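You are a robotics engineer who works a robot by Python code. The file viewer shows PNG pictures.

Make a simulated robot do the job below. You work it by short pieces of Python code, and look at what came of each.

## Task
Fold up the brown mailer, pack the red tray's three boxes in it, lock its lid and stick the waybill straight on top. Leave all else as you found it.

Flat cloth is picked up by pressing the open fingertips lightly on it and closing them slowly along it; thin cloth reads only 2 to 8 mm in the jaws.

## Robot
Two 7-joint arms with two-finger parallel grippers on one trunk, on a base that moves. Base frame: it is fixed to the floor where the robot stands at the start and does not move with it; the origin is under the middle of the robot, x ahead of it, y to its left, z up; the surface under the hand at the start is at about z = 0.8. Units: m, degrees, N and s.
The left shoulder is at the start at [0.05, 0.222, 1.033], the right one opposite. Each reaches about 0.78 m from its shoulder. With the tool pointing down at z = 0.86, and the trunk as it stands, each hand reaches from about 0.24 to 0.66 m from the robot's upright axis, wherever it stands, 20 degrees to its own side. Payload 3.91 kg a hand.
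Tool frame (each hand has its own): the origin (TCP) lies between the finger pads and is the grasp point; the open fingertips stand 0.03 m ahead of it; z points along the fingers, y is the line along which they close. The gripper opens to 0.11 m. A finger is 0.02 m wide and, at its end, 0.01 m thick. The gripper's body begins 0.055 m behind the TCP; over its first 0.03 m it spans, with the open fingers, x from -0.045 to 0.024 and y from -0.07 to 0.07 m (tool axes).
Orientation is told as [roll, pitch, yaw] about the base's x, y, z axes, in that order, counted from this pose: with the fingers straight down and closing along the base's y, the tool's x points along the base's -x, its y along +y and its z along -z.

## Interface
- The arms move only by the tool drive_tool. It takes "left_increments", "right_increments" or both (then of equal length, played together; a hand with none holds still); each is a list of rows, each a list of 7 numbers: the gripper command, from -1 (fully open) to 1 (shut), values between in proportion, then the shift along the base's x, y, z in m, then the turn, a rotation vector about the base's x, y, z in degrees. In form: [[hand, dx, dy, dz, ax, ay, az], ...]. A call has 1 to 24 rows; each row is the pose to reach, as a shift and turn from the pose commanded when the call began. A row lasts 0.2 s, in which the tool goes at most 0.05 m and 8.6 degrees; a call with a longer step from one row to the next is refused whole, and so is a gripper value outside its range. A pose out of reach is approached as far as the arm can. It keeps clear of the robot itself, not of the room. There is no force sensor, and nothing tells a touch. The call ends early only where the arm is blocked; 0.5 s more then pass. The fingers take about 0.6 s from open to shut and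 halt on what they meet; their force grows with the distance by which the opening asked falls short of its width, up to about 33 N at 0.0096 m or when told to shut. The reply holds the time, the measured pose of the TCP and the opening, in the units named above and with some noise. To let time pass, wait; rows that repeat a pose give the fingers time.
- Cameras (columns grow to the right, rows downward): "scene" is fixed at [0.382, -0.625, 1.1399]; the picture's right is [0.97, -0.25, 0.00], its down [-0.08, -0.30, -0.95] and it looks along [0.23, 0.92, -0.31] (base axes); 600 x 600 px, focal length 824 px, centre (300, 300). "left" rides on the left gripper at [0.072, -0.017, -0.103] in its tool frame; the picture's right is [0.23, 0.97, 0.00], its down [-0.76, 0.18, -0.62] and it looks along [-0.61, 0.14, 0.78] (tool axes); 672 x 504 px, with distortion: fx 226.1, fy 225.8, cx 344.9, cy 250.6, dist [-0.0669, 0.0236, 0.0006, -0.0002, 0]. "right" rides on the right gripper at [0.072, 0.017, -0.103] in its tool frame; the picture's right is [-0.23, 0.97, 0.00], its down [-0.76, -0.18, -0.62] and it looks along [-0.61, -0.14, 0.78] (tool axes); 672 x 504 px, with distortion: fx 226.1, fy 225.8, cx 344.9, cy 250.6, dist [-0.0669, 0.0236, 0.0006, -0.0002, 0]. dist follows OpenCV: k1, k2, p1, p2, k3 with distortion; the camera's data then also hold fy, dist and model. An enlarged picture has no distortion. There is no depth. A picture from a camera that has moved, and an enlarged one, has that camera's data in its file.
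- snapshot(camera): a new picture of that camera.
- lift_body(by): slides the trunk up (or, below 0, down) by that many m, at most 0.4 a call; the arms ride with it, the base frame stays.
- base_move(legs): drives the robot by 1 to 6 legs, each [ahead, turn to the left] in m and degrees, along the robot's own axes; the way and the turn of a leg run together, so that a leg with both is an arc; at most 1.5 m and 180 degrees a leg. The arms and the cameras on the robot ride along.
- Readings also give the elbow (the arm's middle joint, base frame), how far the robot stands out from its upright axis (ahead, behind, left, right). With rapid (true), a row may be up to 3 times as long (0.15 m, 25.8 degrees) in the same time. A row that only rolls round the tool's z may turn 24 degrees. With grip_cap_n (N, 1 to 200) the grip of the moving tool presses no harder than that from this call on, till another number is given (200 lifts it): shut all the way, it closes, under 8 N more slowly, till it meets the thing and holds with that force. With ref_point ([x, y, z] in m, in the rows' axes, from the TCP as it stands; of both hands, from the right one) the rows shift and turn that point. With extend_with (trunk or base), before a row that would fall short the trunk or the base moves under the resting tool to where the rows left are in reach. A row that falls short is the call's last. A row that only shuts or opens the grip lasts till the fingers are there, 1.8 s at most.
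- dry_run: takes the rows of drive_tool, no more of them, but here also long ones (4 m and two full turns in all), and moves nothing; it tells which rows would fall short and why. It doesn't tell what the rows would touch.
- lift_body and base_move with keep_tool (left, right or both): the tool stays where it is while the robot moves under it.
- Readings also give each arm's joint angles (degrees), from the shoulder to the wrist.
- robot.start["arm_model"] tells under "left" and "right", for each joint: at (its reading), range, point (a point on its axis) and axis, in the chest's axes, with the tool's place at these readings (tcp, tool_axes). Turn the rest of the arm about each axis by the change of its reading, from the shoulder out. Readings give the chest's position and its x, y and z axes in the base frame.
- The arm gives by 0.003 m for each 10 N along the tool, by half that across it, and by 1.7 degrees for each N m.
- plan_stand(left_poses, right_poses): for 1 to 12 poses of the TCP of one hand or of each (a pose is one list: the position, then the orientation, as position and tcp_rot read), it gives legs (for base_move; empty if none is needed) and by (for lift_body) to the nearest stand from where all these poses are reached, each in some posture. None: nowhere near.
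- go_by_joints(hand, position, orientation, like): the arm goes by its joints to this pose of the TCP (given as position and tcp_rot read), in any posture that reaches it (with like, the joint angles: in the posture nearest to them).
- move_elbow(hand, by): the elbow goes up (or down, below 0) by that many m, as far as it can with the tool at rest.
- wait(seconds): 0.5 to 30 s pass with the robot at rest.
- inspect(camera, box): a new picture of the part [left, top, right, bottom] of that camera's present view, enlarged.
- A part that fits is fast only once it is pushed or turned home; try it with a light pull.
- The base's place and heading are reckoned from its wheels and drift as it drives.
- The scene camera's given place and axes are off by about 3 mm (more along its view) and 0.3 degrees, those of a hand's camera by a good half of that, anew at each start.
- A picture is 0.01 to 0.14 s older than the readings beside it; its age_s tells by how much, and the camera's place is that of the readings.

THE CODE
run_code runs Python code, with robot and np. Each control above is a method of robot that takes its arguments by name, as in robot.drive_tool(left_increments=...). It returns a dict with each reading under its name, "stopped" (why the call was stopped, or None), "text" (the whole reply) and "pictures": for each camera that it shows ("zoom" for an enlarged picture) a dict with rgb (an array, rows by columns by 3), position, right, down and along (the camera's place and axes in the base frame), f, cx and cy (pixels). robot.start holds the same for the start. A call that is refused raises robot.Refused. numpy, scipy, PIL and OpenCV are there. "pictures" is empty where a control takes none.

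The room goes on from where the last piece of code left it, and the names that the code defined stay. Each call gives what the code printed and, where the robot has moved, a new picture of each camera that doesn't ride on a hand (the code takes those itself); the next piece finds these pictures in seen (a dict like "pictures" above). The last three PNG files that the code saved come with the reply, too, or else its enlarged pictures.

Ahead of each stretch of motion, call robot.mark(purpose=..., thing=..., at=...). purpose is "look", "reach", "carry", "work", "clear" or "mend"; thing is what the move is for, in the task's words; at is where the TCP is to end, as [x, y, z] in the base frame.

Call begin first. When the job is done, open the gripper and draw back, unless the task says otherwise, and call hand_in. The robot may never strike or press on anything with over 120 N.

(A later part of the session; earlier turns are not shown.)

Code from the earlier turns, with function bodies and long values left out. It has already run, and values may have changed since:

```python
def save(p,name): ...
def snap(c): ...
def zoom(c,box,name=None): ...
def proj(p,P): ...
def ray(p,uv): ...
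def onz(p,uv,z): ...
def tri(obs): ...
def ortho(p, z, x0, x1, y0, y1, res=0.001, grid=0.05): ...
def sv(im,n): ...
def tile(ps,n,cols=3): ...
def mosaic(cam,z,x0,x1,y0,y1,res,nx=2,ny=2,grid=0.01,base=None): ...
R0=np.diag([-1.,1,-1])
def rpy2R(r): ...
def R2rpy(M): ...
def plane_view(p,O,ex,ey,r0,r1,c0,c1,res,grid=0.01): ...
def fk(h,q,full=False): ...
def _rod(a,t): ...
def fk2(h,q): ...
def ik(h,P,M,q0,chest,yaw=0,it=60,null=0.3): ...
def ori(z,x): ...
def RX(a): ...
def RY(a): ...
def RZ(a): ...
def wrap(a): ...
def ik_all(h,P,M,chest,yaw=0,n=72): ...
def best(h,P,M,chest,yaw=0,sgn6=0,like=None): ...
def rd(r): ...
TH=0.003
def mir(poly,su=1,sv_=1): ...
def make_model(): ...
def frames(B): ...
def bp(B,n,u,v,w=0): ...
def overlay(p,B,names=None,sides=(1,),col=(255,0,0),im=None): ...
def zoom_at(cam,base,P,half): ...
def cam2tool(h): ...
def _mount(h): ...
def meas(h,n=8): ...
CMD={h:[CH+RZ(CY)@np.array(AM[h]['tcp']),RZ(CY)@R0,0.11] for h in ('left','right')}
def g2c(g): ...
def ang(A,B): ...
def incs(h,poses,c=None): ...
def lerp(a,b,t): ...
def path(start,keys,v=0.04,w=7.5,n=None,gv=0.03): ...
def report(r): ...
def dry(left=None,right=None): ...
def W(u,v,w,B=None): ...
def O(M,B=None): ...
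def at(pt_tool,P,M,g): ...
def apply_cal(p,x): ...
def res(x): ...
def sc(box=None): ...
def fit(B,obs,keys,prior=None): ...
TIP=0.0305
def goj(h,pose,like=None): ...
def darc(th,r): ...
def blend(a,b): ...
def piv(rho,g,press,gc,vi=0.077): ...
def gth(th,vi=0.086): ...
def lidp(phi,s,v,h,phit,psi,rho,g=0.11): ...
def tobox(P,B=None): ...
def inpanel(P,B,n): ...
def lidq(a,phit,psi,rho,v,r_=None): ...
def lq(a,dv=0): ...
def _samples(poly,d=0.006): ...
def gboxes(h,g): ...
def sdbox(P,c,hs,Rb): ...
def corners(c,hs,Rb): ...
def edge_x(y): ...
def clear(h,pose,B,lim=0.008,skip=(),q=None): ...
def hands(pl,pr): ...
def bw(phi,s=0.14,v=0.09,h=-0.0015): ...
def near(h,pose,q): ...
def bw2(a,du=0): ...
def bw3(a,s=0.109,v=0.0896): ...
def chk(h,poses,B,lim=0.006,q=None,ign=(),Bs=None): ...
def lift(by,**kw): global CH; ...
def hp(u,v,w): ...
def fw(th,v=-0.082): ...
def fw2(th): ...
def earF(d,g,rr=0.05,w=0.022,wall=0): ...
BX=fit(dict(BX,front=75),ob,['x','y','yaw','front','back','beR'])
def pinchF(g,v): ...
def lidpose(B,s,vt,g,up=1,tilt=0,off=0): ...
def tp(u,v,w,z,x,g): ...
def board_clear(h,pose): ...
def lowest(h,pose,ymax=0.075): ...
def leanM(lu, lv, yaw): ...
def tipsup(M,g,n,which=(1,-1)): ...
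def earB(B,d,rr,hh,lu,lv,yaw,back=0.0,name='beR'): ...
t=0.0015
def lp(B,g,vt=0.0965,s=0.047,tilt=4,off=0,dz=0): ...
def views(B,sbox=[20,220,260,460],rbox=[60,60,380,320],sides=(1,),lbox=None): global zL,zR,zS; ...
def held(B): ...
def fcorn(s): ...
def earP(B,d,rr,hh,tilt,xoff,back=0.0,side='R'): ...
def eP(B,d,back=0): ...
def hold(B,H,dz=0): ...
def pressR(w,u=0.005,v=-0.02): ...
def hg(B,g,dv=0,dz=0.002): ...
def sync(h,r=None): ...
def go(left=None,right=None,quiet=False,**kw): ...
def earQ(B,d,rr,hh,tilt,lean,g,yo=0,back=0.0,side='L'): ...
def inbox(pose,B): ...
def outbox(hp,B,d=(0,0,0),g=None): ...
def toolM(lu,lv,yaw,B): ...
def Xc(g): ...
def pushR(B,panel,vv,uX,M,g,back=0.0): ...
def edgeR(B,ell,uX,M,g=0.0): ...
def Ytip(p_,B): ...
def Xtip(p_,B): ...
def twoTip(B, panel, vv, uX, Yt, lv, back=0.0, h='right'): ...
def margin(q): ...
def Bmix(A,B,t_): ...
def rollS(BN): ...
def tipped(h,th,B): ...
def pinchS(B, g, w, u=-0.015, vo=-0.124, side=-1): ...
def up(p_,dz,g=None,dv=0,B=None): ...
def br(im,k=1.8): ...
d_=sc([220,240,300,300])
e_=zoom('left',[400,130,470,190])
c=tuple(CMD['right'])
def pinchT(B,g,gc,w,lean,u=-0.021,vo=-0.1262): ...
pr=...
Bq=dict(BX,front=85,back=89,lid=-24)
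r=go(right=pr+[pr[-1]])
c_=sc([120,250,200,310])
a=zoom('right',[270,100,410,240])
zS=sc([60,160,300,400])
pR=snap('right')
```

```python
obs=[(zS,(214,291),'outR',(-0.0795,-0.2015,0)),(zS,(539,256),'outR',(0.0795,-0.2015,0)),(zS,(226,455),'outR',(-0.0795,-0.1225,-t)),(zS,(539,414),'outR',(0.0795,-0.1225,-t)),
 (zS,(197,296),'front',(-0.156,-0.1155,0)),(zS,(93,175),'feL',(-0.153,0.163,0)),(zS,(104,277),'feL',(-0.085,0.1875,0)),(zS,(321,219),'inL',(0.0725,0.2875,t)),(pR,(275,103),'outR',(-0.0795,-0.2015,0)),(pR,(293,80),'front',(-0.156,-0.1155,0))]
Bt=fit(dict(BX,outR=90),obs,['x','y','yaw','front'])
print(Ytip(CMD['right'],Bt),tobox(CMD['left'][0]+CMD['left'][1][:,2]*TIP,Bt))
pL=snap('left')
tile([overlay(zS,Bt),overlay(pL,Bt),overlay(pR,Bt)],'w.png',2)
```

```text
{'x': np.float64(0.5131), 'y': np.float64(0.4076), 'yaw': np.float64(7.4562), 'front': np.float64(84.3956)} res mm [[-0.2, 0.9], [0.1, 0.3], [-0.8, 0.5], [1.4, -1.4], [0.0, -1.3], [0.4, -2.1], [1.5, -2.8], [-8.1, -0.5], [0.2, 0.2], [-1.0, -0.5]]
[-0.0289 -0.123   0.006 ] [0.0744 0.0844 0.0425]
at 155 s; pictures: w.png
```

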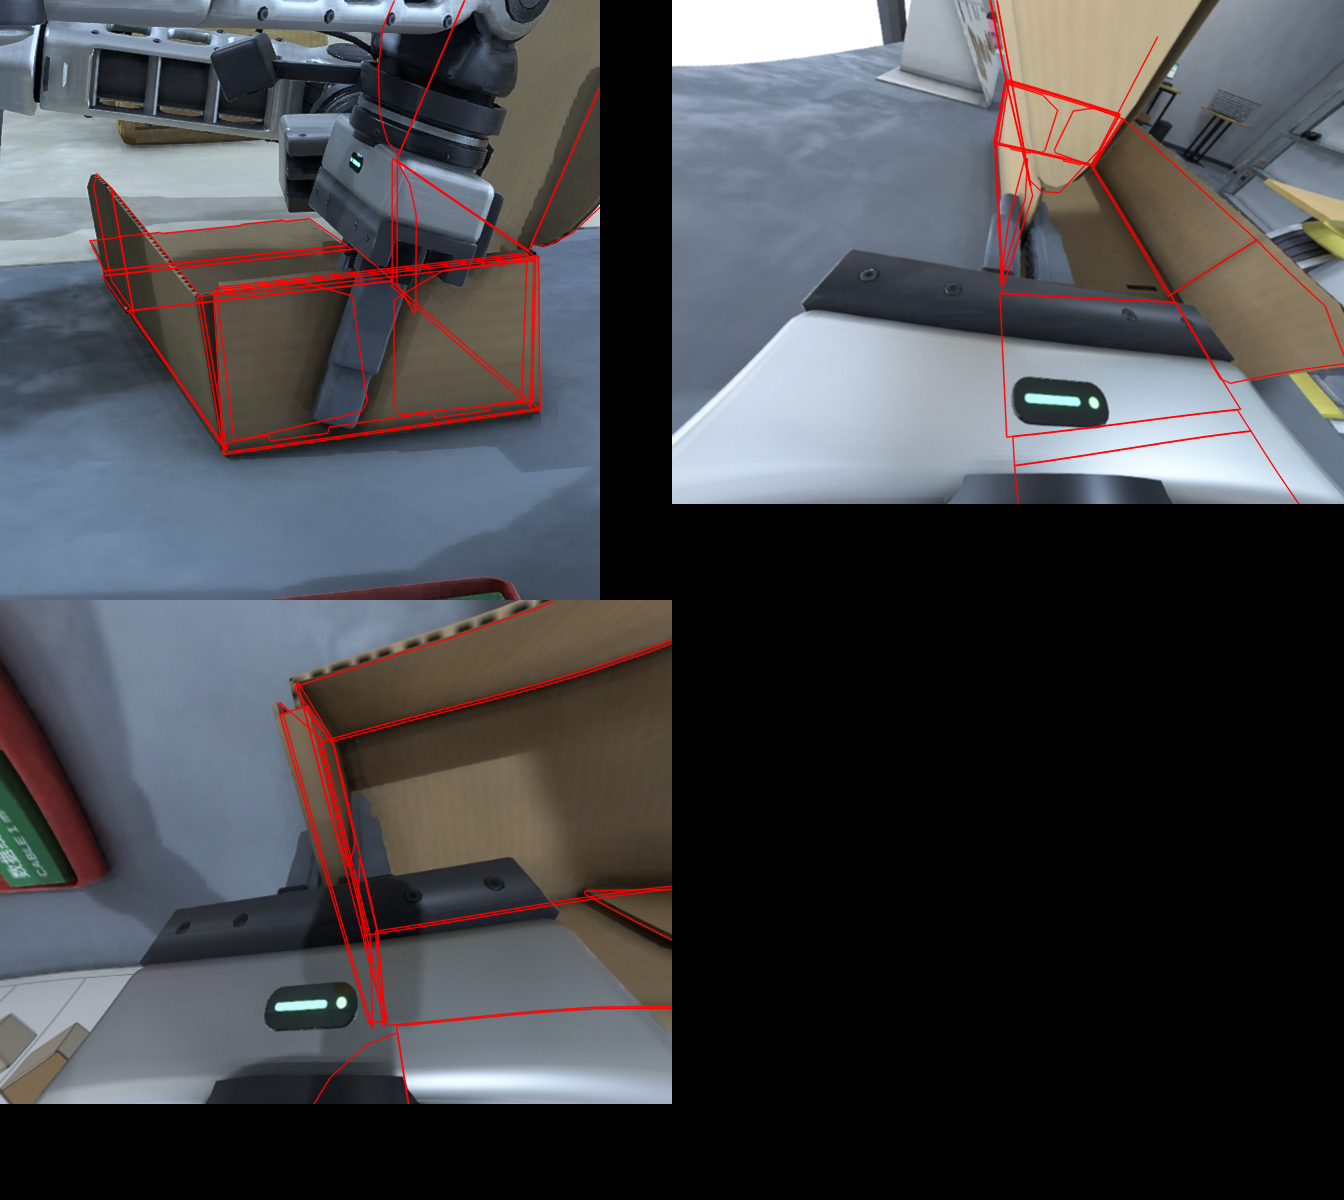

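```python
BX.update(x=Bt['x'],y=Bt['y'],yaw=Bt['yaw'],front=84.5,back=85,beL=102,feL=0)
def earFL(B,d,rr,hh,tilt,lean,g,yo=0,back=0.0):
    b=dict(B,feL=d);Re,te=frames(b)['feL']
    c=Re@np.array([-(0.078+hh),0.1155+rr,-0.0015])+te;n=Re[:,2]
    M=RZ(B['yaw'])@RZ(yo)@RY(lean)@RX(-tilt)@RZ(90)@R0
    k=((fcorn(-1)@M.T)@n).max()
    return at([0,-g/2,TIP],c-n*(k+back),M,g),b
tabF=np.array([
 [0, .05,.036, 50, -4, 0.0],
 [20, .05,.036, 50, -4, 0.012],
 [40, .05,.036, 50, -4, 0.03],
 [60, .05,.036, 50, -4, 0.047],
 [78, .048,.036, 50, -4, 0.058],
 [95, .047,.036, 50, -5, 0.062],
 [112,.045,.036, 50, -5, 0.056],
 [128,.043,.036, 50, -5, 0.044],
 [143,.041,.036, 50, -5, 0.032],
 [156,.039,.036, 50, -5, 0.021],
 [166,.038,.036, 50, -5, 0.0135]])
E=[earFL(BX,*row) for row in tabF]
for e in E[4:]: print(tobox(e[0][0]+e[0][1]@[0,e[0][2]/2,TIP]).round(4),tobox(e[0][0]+e[0][1]@[0,-e[0][2]/2,TIP]).round(4))
print(tobox(bp(BX,'front',-0.078-0.036,0.08,-t)))
def LM(tilt,lean=0,yaw=90,B=None): return RZ((B or BX)['yaw'])@RY(lean)@RX(-tilt)@RZ(yaw)@R0
c0=tuple(CMD['left'])
k0=(c0[0],c0[1],0.02)
K=[(c0[0]-0.055*c0[1][:,2]+[-0.005,0,0.003],c0[1],0.025),
   at([0,0,TIP],W(0.0,0.19,0.06),LM(68,0,87),0.01),
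   at([0,0,TIP],W(-0.075,0.212,0.06),LM(56,-2,89),0.0),
   at([0,0,TIP],W(-0.108,0.2,0.05),LM(51,-4),0.0),
   earFL(BX,*tabF[0],back=0.012)[0]]
pl0=[k0]+path(k0,K)
print(len(pl0))
q=chk('left',pl0,BX,0.006)
chk('left',[e[0] for e in E],BX,0.005,q=q,Bs=[e[1] for e in E],ign=(('f','fe'),))
print(min(hands(e[0],CMD['right'])[0] for e in E))
```

```text
[-0.0947  0.1354  0.0376] [-0.0368  0.1354  0.0416]
[-0.0959  0.1196  0.0365] [-0.0341  0.1196  0.0419]
[-0.0928  0.1058  0.0367] [-0.037   0.1058  0.0416]
[-0.0874  0.0944  0.0371] [-0.0436  0.0944  0.041 ]
[-0.0844  0.0861  0.0373] [-0.0525  0.0861  0.0401]
[-0.0828  0.0816  0.0374] [-0.0619  0.0816  0.0392]
[-0.0828  0.0794  0.0373] [-0.0693  0.0794  0.0385]
[-0.0829  0.08    0.0372]
9
left 0 [ 52.  24. -45.  40. 131. -82.  83.] [('f+tip', 'beL', -2), ('f+mid', 'beL', -3), ('f-tip', 'back', 1), ('f-mid', 'back', 4), ('f-mid', 'beL', 5)]
left 1 [ 53.  28. -46.  40. 133. -86.  82.] [('f-tip', 'back', 4), ('f-tip', 'beL', 4)]
left 8 [ 28.  71. -46. 120. 105. -48. 122.] []
left 7 [ 48.  57. -63. 113.  96. -47. 134.] [('f+tip', 'front', 4), ('f+mid', 'front', 4)]
left 8 [ 48.  56. -63. 114.  94. -46. 137.] [('f+tip', 'front', 1), ('f+mid', 'front', 1)]
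left 9 [ 48.  56. -63. 114.  92. -46. 138.] [('f+tip', 'front', 0), ('f+mid', 'front', -1)]
left 10 [ 48.  56. -63. 115.  91. -46. 139.] [('f+tip', 'front', 0), ('f+mid', 'front', -1)]
0.142
at 155 s; pictures: none, as the robot has not moved
```

```python
hr=pinchT(BX,0.0135,0.0,0.008,22,u=-0.0285,vo=-0.124)
print(hr[0]-CMD['right'][0])
robot.mark(purpose='work',thing="the mailer's left front ear",at=list(map(float,E[-1][0][0])))
pl=[c0]+pl0+[e[0] for e in E]
r=go(left=pl+[pl[-1]],right=[hr])
BX.update(feL=166)
pS=sc();pR=snap('right');pL=snap('left');zS=sc([60,160,300,400])
tile([overlay(pL,BX),overlay(pR,BX),overlay(zS,BX),zoom('left',[230,60,480,290])],'w.png',2)
```

```text
[ 0.0003 -0.0003  0.002 ]
NOTE ["left joints allow a turn about the tool's z of: [310.0, -30.0]", "right joints allow a turn about the tool's z of: [320.0, -20.0]"]
t 160.6 stopped: None
  left [0.4235 0.4999 0.858 ] [-7.6, 49.8, 91.4] gap 0.0137 dP mm [0.8 0.5 1.1] dR [-0.1  0.1 -0.2] q [ 40  53 -53 115  88 -52 139]
  right [0.5124 0.2869 0.84  ] [-0.2, 20.6, 7.0] gap 0.0125 dP mm [ 1.  -2.2  4.2] dR [-0.  -1.4 -0.4] q [  84   15  -96   56  -80   98 -146]
  chest [0.0142, 0.4101, 1.0994]
at 161 s; pictures: scene, w.png
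```

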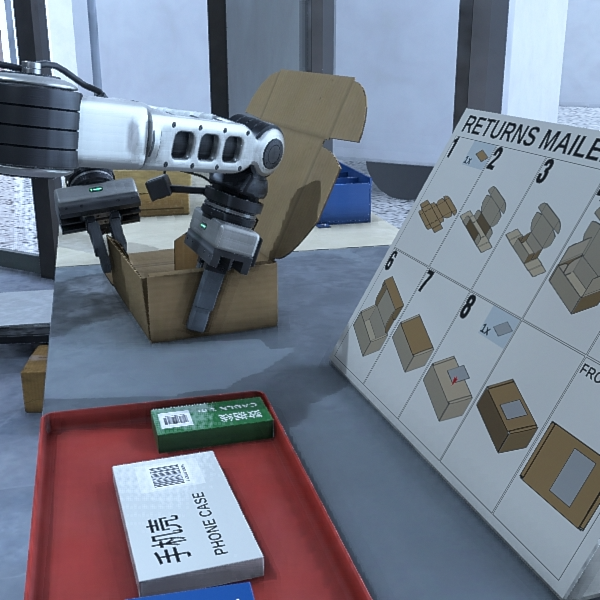

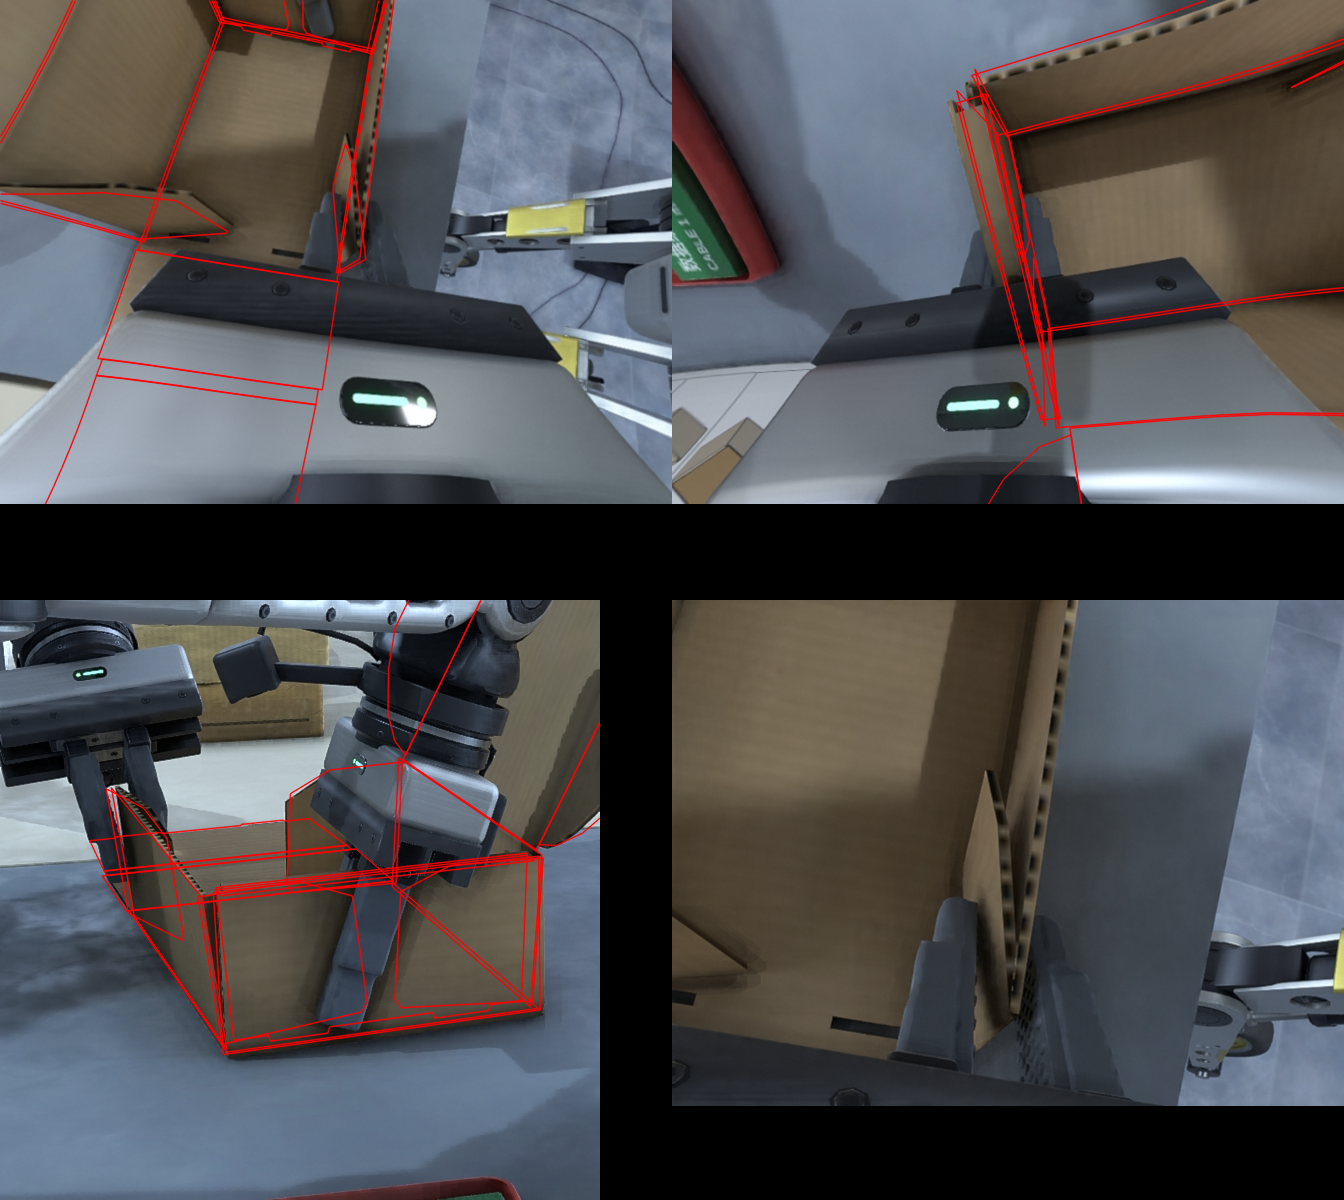

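```python
BX.update(feL=94,beL=103,front=85,back=86,y=BX['y']-0.001,x=BX['x']+0.001)
def rolled(B,phi,dz=0):
    # box rolled about its right bottom edge
    piv_=np.array([0,-0.124,0]);c=piv_+RX(phi)@(np.array([0,0,TH/2])-piv_);P=W(*c,B)
    return dict(B,x=P[0],y=P[1],zt=P[2]-TH/2+dz,roll=phi)
def rollpose(p_,B,phi,dz=0):
    Q=RZ(B['yaw'])@RX(phi)@RZ(-B['yaw']);o=W(0,-0.124,0,B)
    return (o+Q@(p_[0]-o)+[0,0,dz],Q@p_[1],p_[2])
def Ic(g): return np.array([[sx*0.0105,-g/2-t_,TIP+z_] for sx in (1,-1) for t_ in (0,0.0095) for z_ in (0,-0.004)])
def pushL(B,panel,vv,u,M,g,back=0.0):
    Rp,tp_=frames(B)[panel];n=Rp[:,2]
    c=Rp@np.array([u,vv,-0.0015])+tp_;ref=np.array([0,-g/2-0.00475,TIP])
    k=(((Ic(g)-ref)@M.T)@n).max()
    return at(ref,c-n*(k+back),M,g)
def edgeL(B,ell,u,M,g=0.0):
    Rp,tp_=frames(B)['inL'];c=Rp@np.array([u,0.2875,-0.0015])+tp_
    return at([0,-g/2-0.0095,TIP-ell],c,M,g)
c0=tuple(CMD['left'])
preIL=at([0,0,TIP],W(0.0,0.318,0.05),LM(50,0,0),0.0)
K=[(c0[0]-0.065*c0[1][:,2]+[0.004,0,0.006],c0[1],0.03),
   at([0,0,TIP],W(-0.04,0.2,0.10),LM(48,-3,60),0.01),
   at([0,0,TIP],W(-0.01,0.29,0.085),LM(48,0,20),0.0),preIL]
pl=[(c0[0],c0[1],0.022)]+path(c0,K,w=8.3)
q=chk('left',pl,BX,0.006);print(len(pl))
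S=[]
for th,vv,ti,g in ((22,None,50,0),(32,None,50,0),(42,.26,50,0),(52,.255,47,0),(62,.251,42,0.005),(71,.248,37,0.012),(79,.246,31,0.02),(86,.244,26,0.028)):
    b=dict(BX,outL=th);S.append((pushL(b,'inL',vv,0,LM(ti,0,0),g) if vv else edgeL(b,0.02,0,LM(ti,0,0)),b))
for al,be,vv,ti,g in ((6,2,.244,21,0.036),(18,6,.244,16,0.044),(32,10,.245,11,0.052),(46,14,.247,6,0.06),(60,18,.249,2,0.066),(70,25,.252,0,0.07),(78,33,.256,0,0.07),(84,43,.26,0,0.066),(87,54,.262,0,0.058)):
    b=dict(BX,outL=92,topL=al,inL=be,feL=90,beL=90);S.append((pushL(b,'inL',vv,0,LM(ti,0,0),g),b))
for p_,b in S:
    q=near('left',p_,q);print(b['outL'],b.get('topL',0)+b.get('inL',0),Ytip(p_,BX).round(3),Xtip(p_,BX).round(3),q.round(0),clear('left',p_,b,0.004,q=q),hands(p_,CMD['right'])[0])
```

```text
left 0 [ 41.  54. -55. 115.  89. -50. 139.] [('f+tip', 'front', 5), ('f+mid', 'front', 5), ('f+mid', 'feL', 5), ('f-mid', 'feL', -7)]
left 1 [ 42.  59. -51. 117.  95. -53. 137.] [('f+tip', 'front', 3), ('f+tip', 'feL', 3), ('f-tip', 'feL', -5)]
left 13 [ 56.  72. -65.  80. 132. -72.   2.] []
14
22 0 [0.    0.267 0.042] [0.    0.267 0.042] [ 60.  69. -72.  85. 131. -64.   7.] [('f-tip', 'inL', 0), ('f-mid', 'inL', 4)] 0.316
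32 0 [-0.     0.254  0.068] [-0.     0.254  0.068] [ 64.  69. -72.  89. 130. -65.  12.] [('f-tip', 'inL', 0), ('f-mid', 'inL', 4)] 0.302
42 0 [-0.     0.232  0.085] [-0.     0.232  0.085] [ 66.  68. -72.  91. 128. -64.  17.] [('f-tip', 'inL', 0), ('f-mid', 'inL', -3)] 0.28
52 0 [0.    0.212 0.099] [0.    0.212 0.099] [ 68.  66. -71.  94. 123. -65.  25.] [('f-tip', 'inL', 1), ('f-mid', 'inL', -1)] 0.26
62 0 [-0.     0.192  0.109] [-0.     0.195  0.106] [ 71.  63. -71.  97. 115. -67.  35.] [('f-tip', 'inL', 0), ('f-mid', 'inL', 1)] 0.239
71 0 [-0.     0.173  0.115] [0.    0.182 0.108] [ 73.  59. -70.  98. 109. -71.  42.] [('f-tip', 'inL', 1), ('f-mid', 'inL', 4)] 0.219
79 0 [-0.     0.156  0.119] [0.    0.173 0.109] [ 75.  54. -69.  98. 103. -76.  49.] [('f-tip', 'inL', 0)] 0.202
86 0 [0.    0.141 0.12 ] [0.    0.166 0.108] [ 76.  50. -69.  98.  98. -80.  54.] [('f-tip', 'inL', 1)] 0.187
92 8 [0.    0.123 0.122] [0.    0.156 0.109] [ 77.  45. -68.  97.  93. -86.  58.] [('f-tip', 'inL', 0)] 0.168
92 24 [-0.     0.111  0.12 ] [-0.     0.154  0.108] [ 78.  41. -68.  95.  90. -91.  61.] [('f-tip', 'inL', 0)] 0.156
92 42 [0.    0.099 0.115] [-0.     0.15   0.105] [ 82.  37. -73.  93.  89. -92.  63.] [('f-tip', 'inL', 0)] 0.143
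92 60 [0.    0.087 0.106] [0.    0.147 0.1  ] [ 85.  34. -78.  91.  88. -93.  65.] [('f-tip', 'inL', 1)] 0.129
92 78 [0.    0.079 0.094] [0.    0.145 0.091] [ 87.  31. -83.  89.  88. -93.  67.] [('f-tip', 'inL', 0)] 0.114
92 95 [0.    0.075 0.081] [0.    0.145 0.081] [ 85.  29. -83.  88.  86. -95.  67.] [('f-tip', 'inL', 0)] 0.104
92 111 [-0.     0.072  0.068] [-0.     0.142  0.068] [ 84.  28. -83.  88.  84. -94.  67.] [('f-tip', 'inL', 1)] 0.1
92 127 [0.    0.074 0.054] [0.    0.14  0.054] [ 82.  28. -84.  88.  83. -92.  67.] [('f-tip', 'inL', 1)] 0.099
92 141 [-0.     0.08   0.044] [-0.     0.138  0.044] [ 81.  28. -84.  88.  82. -92.  67.] [('f-tip', 'inL', 0)] 0.101
at 161 s; pictures: none, as the robot has not moved
```

```python
HR=up(tuple(CMD['right']),0.004)
pr=[tuple(CMD['right'])]*(len(pl)-4)+[HR]+[rollpose(HR,BX,ph_,0.001) for ph_ in (3,6.5,9)]
robot.mark(purpose='reach',thing="the mailer's left side wall",at=list(map(float,preIL[0])))
r=go(left=pl,right=pr)
Bt=rolled(BX,9,0.001)
pS=sc();pR=snap('right');pL=snap('left');zS=sc([60,160,300,400]);zL=zoom('left',[150,0,560,280])
tile([overlay(pL,Bt),overlay(pR,Bt),overlay(zS,Bt),overlay(zL,Bt)],'w.png',2)
```

```text
NOTE ["left joints allow a turn about the tool's z of: [180.0, -170.0]", "right joints allow a turn about the tool's z of: [330.0, -20.0]"]
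t 164.3 stopped: None
  left [0.4713 0.746  0.87  ] [-50.2, -0.3, 7.3] gap 0.0001 dP mm [1.5 0.9 0.9] dR [-0.2 -0.3 -0.2] q [ 33  63 -30  80 116 -82   8]
  right [0.5131 0.281  0.8429] [9.5, 21.0, 11.0] gap 0.012 dP mm [ 0.9 -1.8  1.4] dR [-0.  -0.7 -0. ] q [  82   19  -92   56  -76   97 -152]
  chest [0.0147, 0.4102, 1.0994]
at 164 s; pictures: scene, w.png
```

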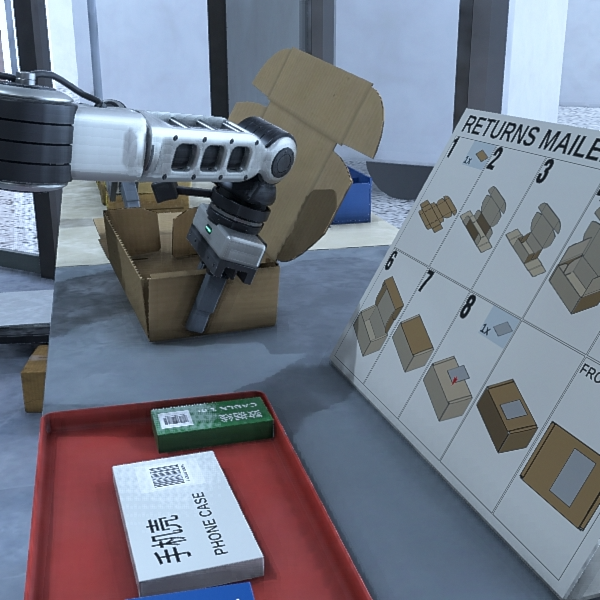

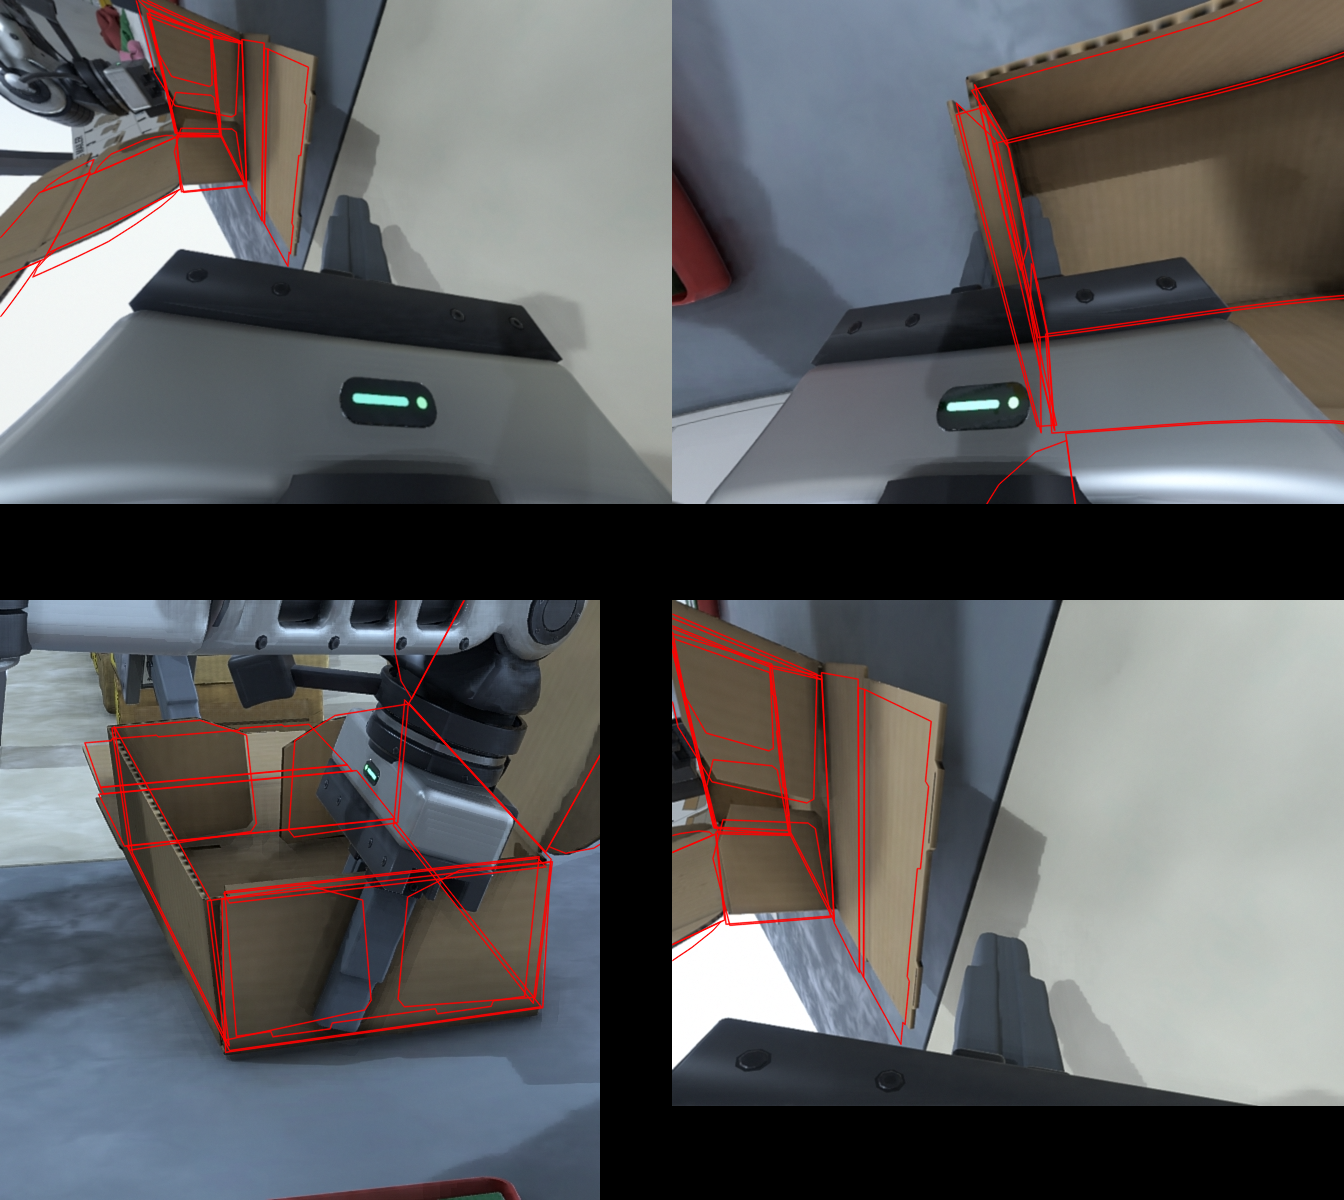

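```python
obs=[(zL,(274,103),'inL',(-0.0725,0.2875,0)),(zL,(241,426),'inL',(0.0725,0.2875,0)),(zL,(194,66),'outL',(-0.0795,0.2015,0)),(zS,(83,146),'inL',(-0.0725,0.2875,t)),(zS,(226,455),'outR',(-0.0795,-0.1225,-t)),(zS,(541,414),'outR',(0.0795,-0.1225,-t)),(zS,(108,128),'front',(-0.156,0.1155,0)),(zS,(96,200),'outL',(-0.0795,0.2015,t)),(zS,(244,135),'feL',(-0.139,0.1875,0)),(zS,(283,146),'beL',(0.139,0.1875,0)),(zL,(57,205),'beL',(0.139,0.1875,0))]
Bt=fit(Bt,obs,['x','y','yaw','roll','outL','front','beL','back'])
print(tobox(bp(Bt,'inL',0,0.2875,-t)),tobox(bp(Bt,'base',0,0.1225,-t)))
```

```text
{'x': np.float64(0.512), 'y': np.float64(0.4013), 'yaw': np.float64(7.9867), 'roll': np.float64(8.7501), 'outL': np.float64(-1.5365), 'front': np.float64(86.0633), 'beL': np.float64(104.4908), 'back': np.float64(90.2553)} res mm [[0.2, 0.3], [-1.3, 3.3], [-1.4, 1.0], [-3.8, 4.4], [-0.5, 1.0], [1.1, -1.5], [-0.2, -1.5], [-2.6, 0.4], [-0.8, 1.7], [-0.9, 3.3], [-0.7, 0.8]]
[-0.0054  0.28    0.0597] [-0.0039  0.1163  0.039 ]
at 164 s; pictures: none, as the robot has not moved
```

```python
BN=dict(BX,x=BX['x']-0.002,y=BX['y']-0.003,yaw=7.9,beL=104)
def Sleft(BX):
    S=[]
    for th,vv,ti,g in ((42,.26,50,0),(52,.255,47,0),(62,.251,42,0.005),(71,.248,37,0.012),(79,.246,31,0.02),(86,.244,26,0.028)):
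        b=dict(BX,outL=th);S.append((pushL(b,'inL',vv,0,LM(ti,0,0,BX),g),b))
    return S
Ml=LM(50,0,0,BN)
ins=[at([0,0,TIP],W(0,0.303,0.036,BN),Ml,0.0),at([0,0,TIP],W(0,0.277,0.035,BN),Ml,0.0)]
mid=[edgeL(dict(rolled(BN,ph_),outL=th),0.019,0,Ml) for ph_,th in ((8.7,0.5),(5.5,10),(2,22),(0,33))]
for p_ in ins+mid: print(Ytip(p_,BN).round(4))
S=Sleft(BN)
pl=ins+mid+[s_[0] for s_ in S]
pr=[tuple(CMD['right'])]*3+[rollpose(HR,BX,5.5,0.001),rollpose(HR,BX,2,0.0005),HR,up(HR,-0.004)]
robot.mark(purpose='work',thing="the mailer's left side wall",at=list(map(float,pl[-1][0])))
r=go(left=pl,right=pr)
BX.update(BN,outL=86)
pS=sc();pR=snap('right');pL=snap('left');zS=sc([60,160,300,400]);zL=zoom('left',[150,0,560,280])
tile([overlay(pL,BX),overlay(pR,BX),overlay(zS,BX),overlay(zL,BX)],'w.png',2)
```

```text
[-0.     0.303  0.036]
[-0.     0.277  0.035]
[0.     0.2741 0.0442]
[0.     0.2722 0.0483]
[0.     0.2652 0.0564]
[-0.      0.2532  0.0706]
NOTE ["left joints allow a turn about the tool's z of: [220.0, -110.0]", "right joints allow a turn about the tool's z of: [320.0, -20.0]"]
t 167.7 stopped: None
  left [0.4879 0.5697 0.9421] [-26.1, -0.3, 8.1] gap 0.0278 dP mm [-1.2  0.6  1.1] dR [-0.1 -0.3  0.2] q [ 62  44 -49  99  88 -91  56]
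  right [0.5108 0.2884 0.8417] [-0.1, 20.5, 7.5] gap 0.0122 dP mm [-0.6 -0.7  5.9] dR [ 0.1 -1.5  0.1] q [  84   15  -95   57  -80   98 -146]
  chest [0.0146, 0.4096, 1.1004]
at 168 s; pictures: scene, w.png
```

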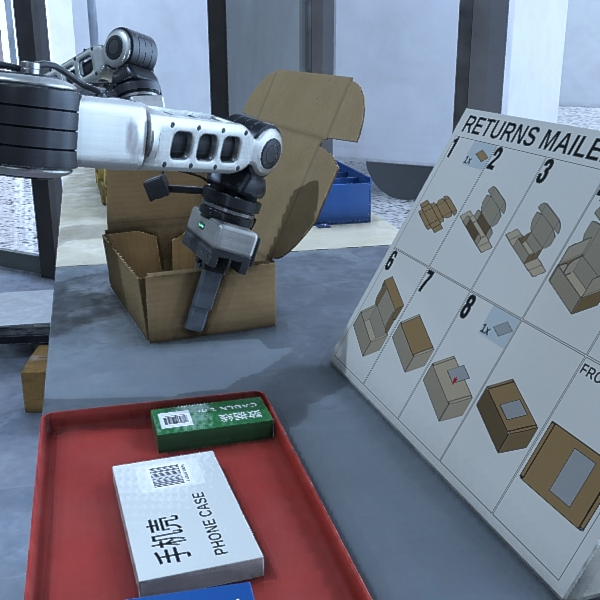

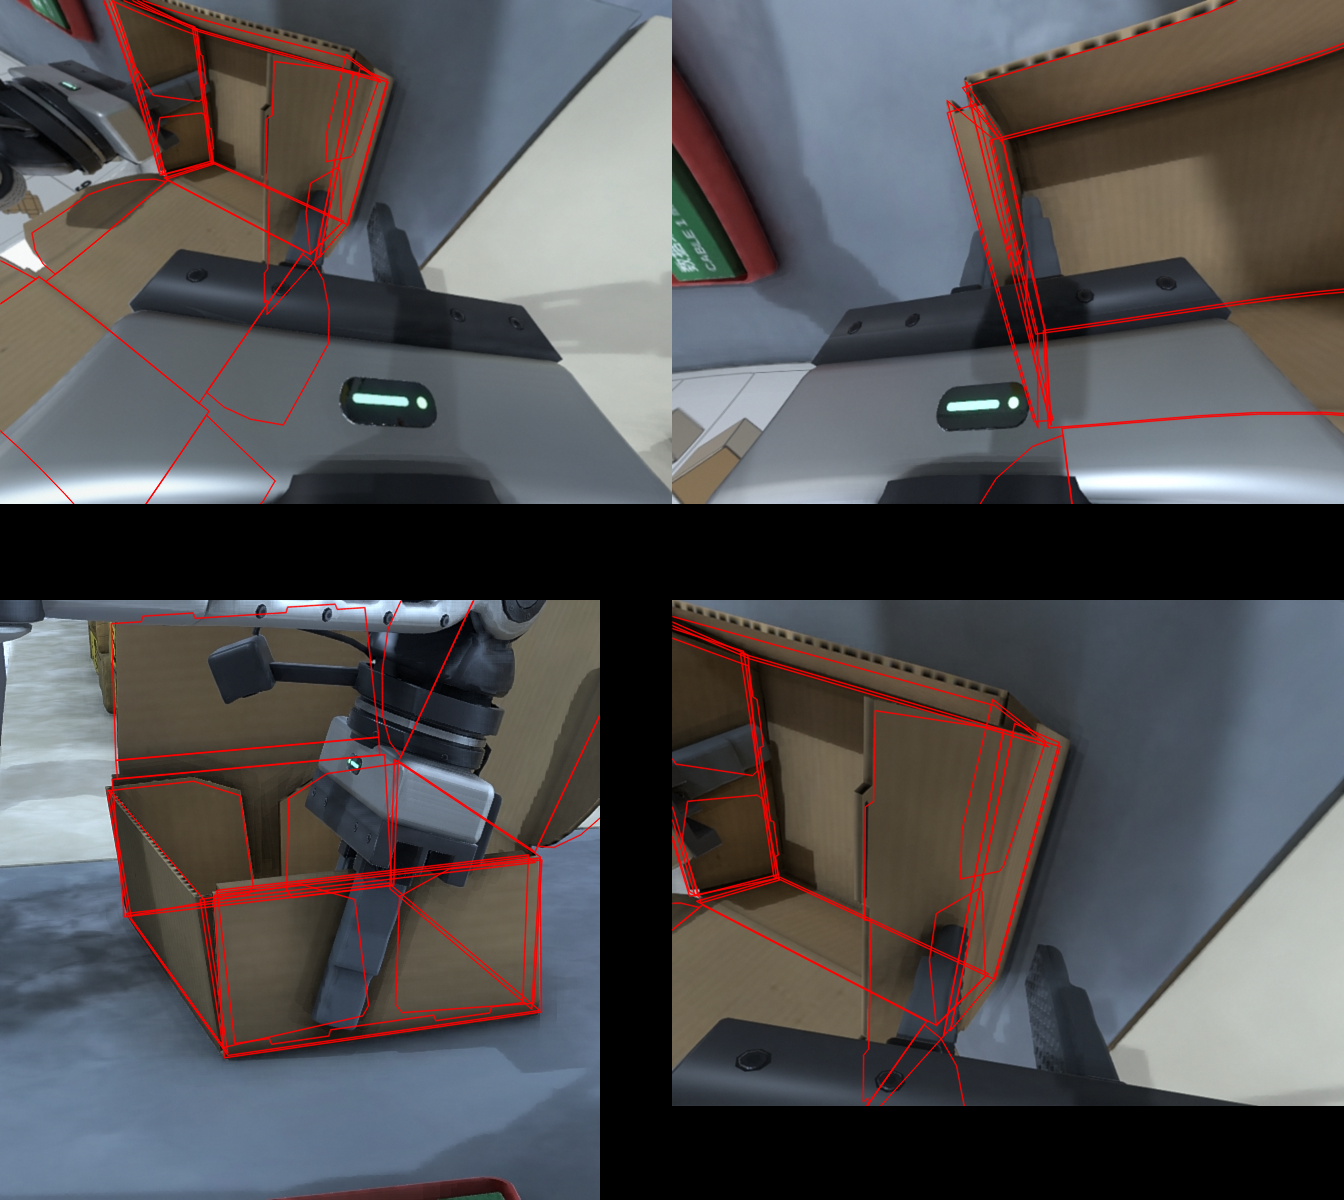

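```python
S2=[]
for al,be,vv,ti,g in ((6,2,.244,21,0.036),(18,6,.244,16,0.044),(32,10,.245,11,0.052),(46,14,.247,6,0.06),(60,18,.249,2,0.066),(70,25,.252,0,0.07),(78,33,.256,0,0.066),(84,43,.26,0,0.06),(87,54,.262,0,0.052)):
    b=dict(BX,outL=92,topL=al,inL=be,feL=90,beL=90);S2.append((pushL(b,'inL',vv,0,LM(ti,0,0),g),b))
pl=[s_[0] for s_ in S2];print([Xtip(p_,BX).round(3) for p_ in pl[-4:]])
r=go(left=pl)
BX.update(S2[-1][1])
pS=sc();pR=snap('right');pL=snap('left');zS=sc([60,160,300,400]);zL=zoom('left',[170,20,520,290])
tile([zL,overlay(zL,BX,sides=(-1,)),overlay(zS,BX,sides=(-1,)),zS],'w.png',2)
```

```text
[array([0.   , 0.145, 0.081]), array([0.   , 0.138, 0.068]), array([0.   , 0.134, 0.054]), array([0.   , 0.132, 0.044])]
NOTE ["left joints allow a turn about the tool's z of: [240.0, -110.0]"]
t 169.9 stopped: None
  left [0.4988 0.5075 0.8751] [-0.2, -0.1, 7.6] gap 0.0516 dP mm [ 1.2 -0.8  1.2] dR [-0.2 -0.1 -0.3] q [ 72  26 -71  88  73 -99  66]
  right [0.5111 0.2884 0.8417] [0.0, 20.4, 7.5] gap 0.0123 dP mm [-0.3 -0.7  5.9] dR [ 0.2 -1.6  0. ] q [  83   15  -95   57  -80   98 -146]
  chest [0.0135, 0.4104, 1.1005]
at 170 s; pictures: scene, w.png
```

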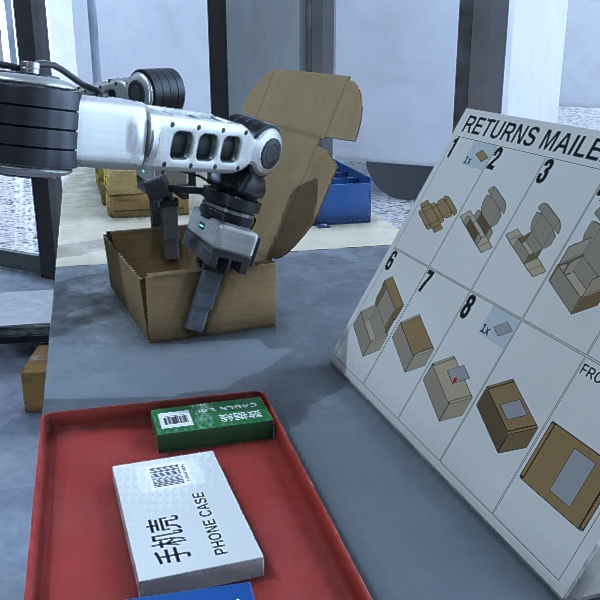

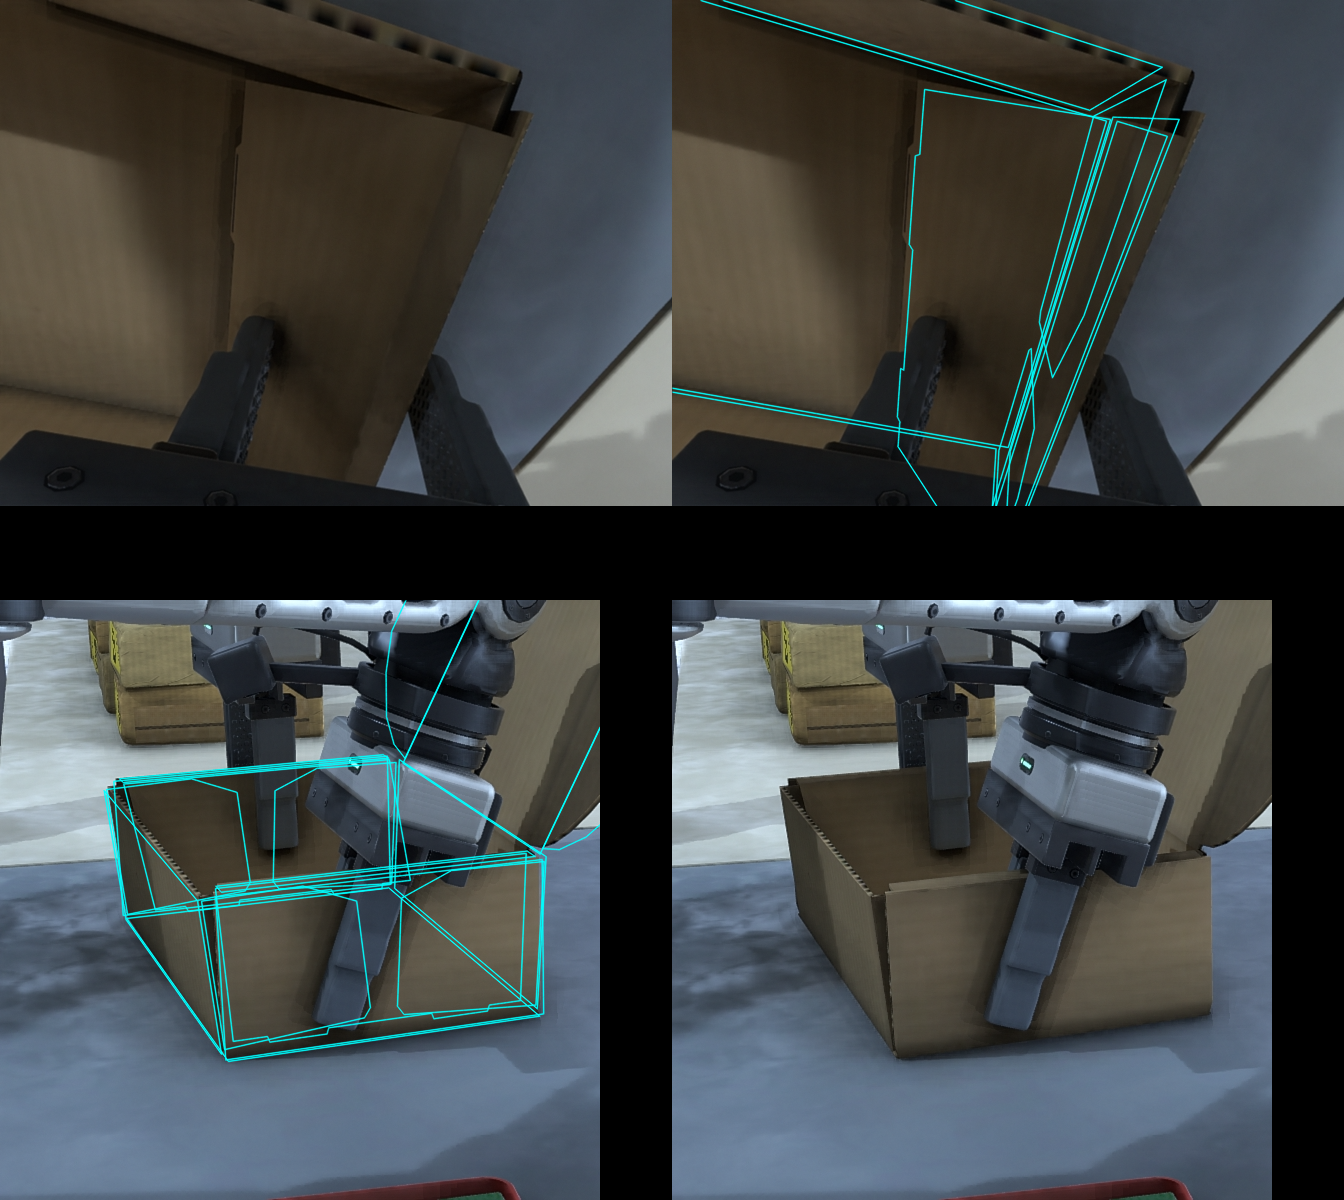

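```python
for nm,uv,w_ in (('outer top',(530,113),0.081),('front top corner (ear outer face)',(521,72),0.078),('outer pad tip',(424,357),0.045),('inner pad tip',(272,320),0.045),('in bottom front',(246,81),0.024)):
    print(nm,tobox(onz(zL,uv,0.7995+w_)).round(4))
print(Ytip(CMD['left'],BX),Xtip(CMD['left'],BX))
zz=zoom('left',[380,160,440,230]);sv(br(zz,2),'w.png')
```

```text
outer top [-0.0813  0.125   0.081 ]
front top corner (ear outer face) [-0.0866  0.1213  0.078 ]
outer pad tip [-0.0105  0.1363  0.045 ]
inner pad tip [-0.0122  0.0793  0.045 ]
in bottom front [-0.0739  0.0611  0.024 ]
[0.     0.0797 0.0439] [0.     0.1317 0.0439]
at 170 s; pictures: w.png
```

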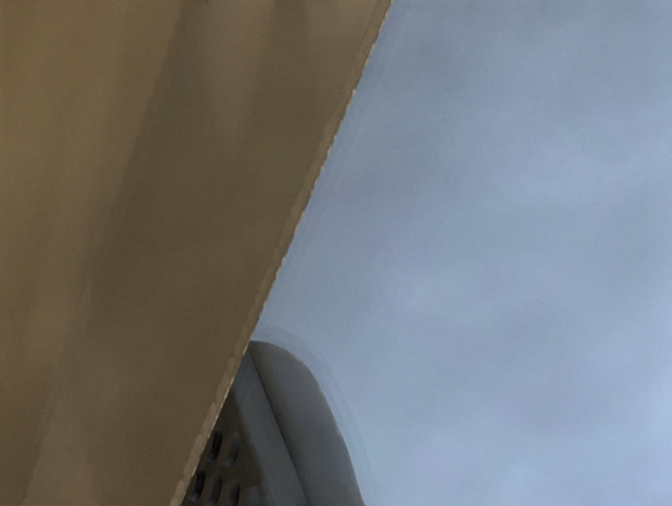

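```python
def pinchL(g,gc,w,lean=0,u=0.0,vo=0.1275,B=None):
    B=B or BX;M=RZ(B['yaw'])@RY(lean)@R0
    P,M,_=at([0,g/2,TIP],W(u,vo,w,B),M,g);return (P,M,gc)
pl=[pinchL(0.042,0.042,0.034,vo=0.129),pinchL(0.032,0.032,0.028,vo=0.128),pinchL(0.024,0.024,0.027),pinchL(0.018,0.018,0.028),pinchL(0.0135,0.0118,0.028),pinchL(0.0135,0.0118,0.028),pinchL(0.0135,0.0118,0.028),pinchL(0.0135,0.0118,0.024),pinchL(0.0135,0.0118,0.02)]
robot.mark(purpose='work',thing="the mailer's left side wall (lock its tabs)",at=list(map(float,pl[-1][0])))
r=go(left=pl)
BX.update(outL=90,topL=90,inL=90)
zS=sc([90,200,210,320]);zL=zoom('left',[270,70,440,240])
tile([br(zL,2),br(zS,1.6)],'w.png',2)
```

```text
NOTE ["left joints allow a turn about the tool's z of: [240.0, -110.0]"]
t 171.9 stopped: None
  left [0.4969 0.5189 0.8653] [-1.9, -0.4, 7.5] gap 0.0216 dP mm [ 1.4 -4.3 15.3] dR [-1.8 -0.7 -0.4] q [ 70  28 -70  89  73 -97  65]
  right [0.5113 0.2884 0.8417] [0.1, 20.3, 7.5] gap 0.0123 dP mm [-0.1 -0.7  5.9] dR [ 0.3 -1.7  0. ] q [  83   15  -95   56  -80   98 -147]
  chest [0.0139, 0.4103, 1.1012]
at 172 s; pictures: scene, w.png
```

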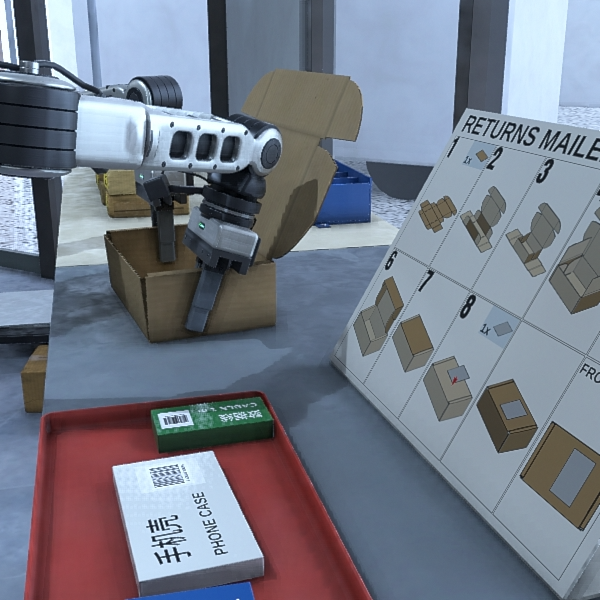

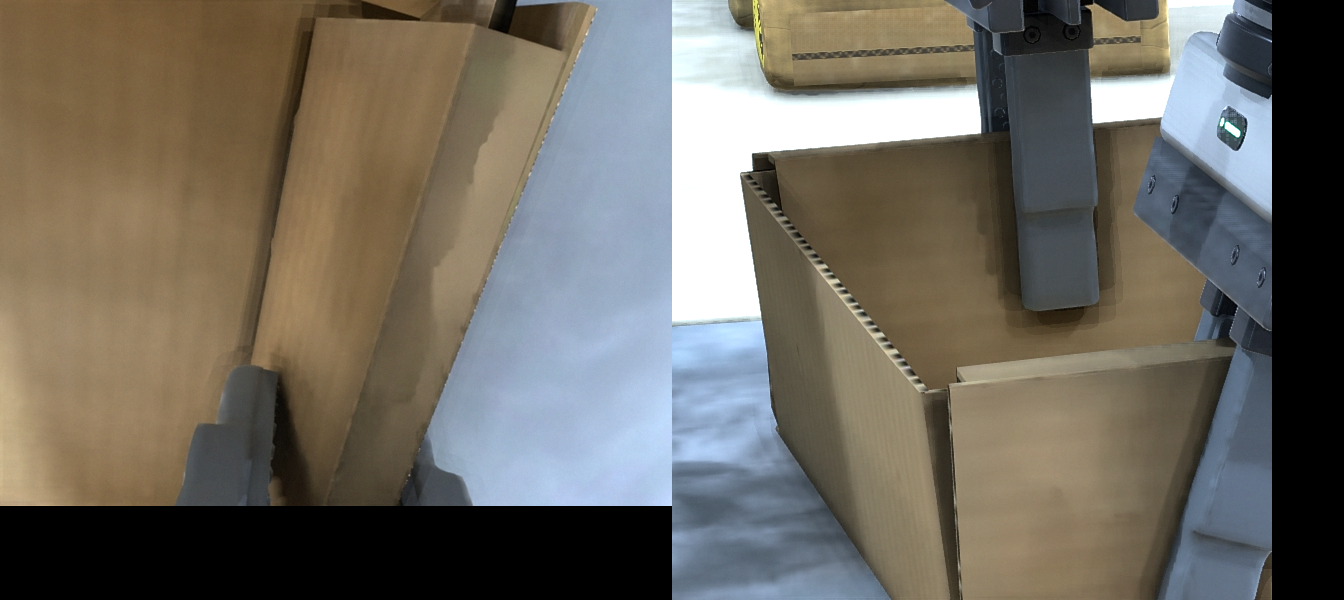

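```python
r=go(left=[pinchL(0.0135,0.0115,0.03),pinchL(0.0135,0.0115,0.038),pinchL(0.0135,0.0115,0.039),pinchL(0.0135,0.0115,0.039)])
zS=sc([90,200,210,320]);zL=zoom('left',[270,70,440,240])
tile([br(zL,2),br(zS,1.6)],'w.png',2)
```

```text
NOTE ["left joints allow a turn about the tool's z of: [240.0, -110.0]"]
t 173.0 stopped: None
  left [0.4964 0.5243 0.8682] [-0.2, 0.0, 7.6] gap 0.0129 dP mm [ 0.9  1.1 -0.8] dR [-0.2 -0.  -0.3] q [ 71  28 -71  89  73 -99  65]
  right [0.5119 0.2887 0.8402] [0.3, 20.2, 7.6] gap 0.0123 dP mm [ 0.5 -0.4  4.4] dR [ 0.5 -1.7  0. ] q [  83   15  -95   57  -80   98 -146]
  chest [0.0138, 0.4109, 1.1004]
at 173 s; pictures: scene, w.png
```

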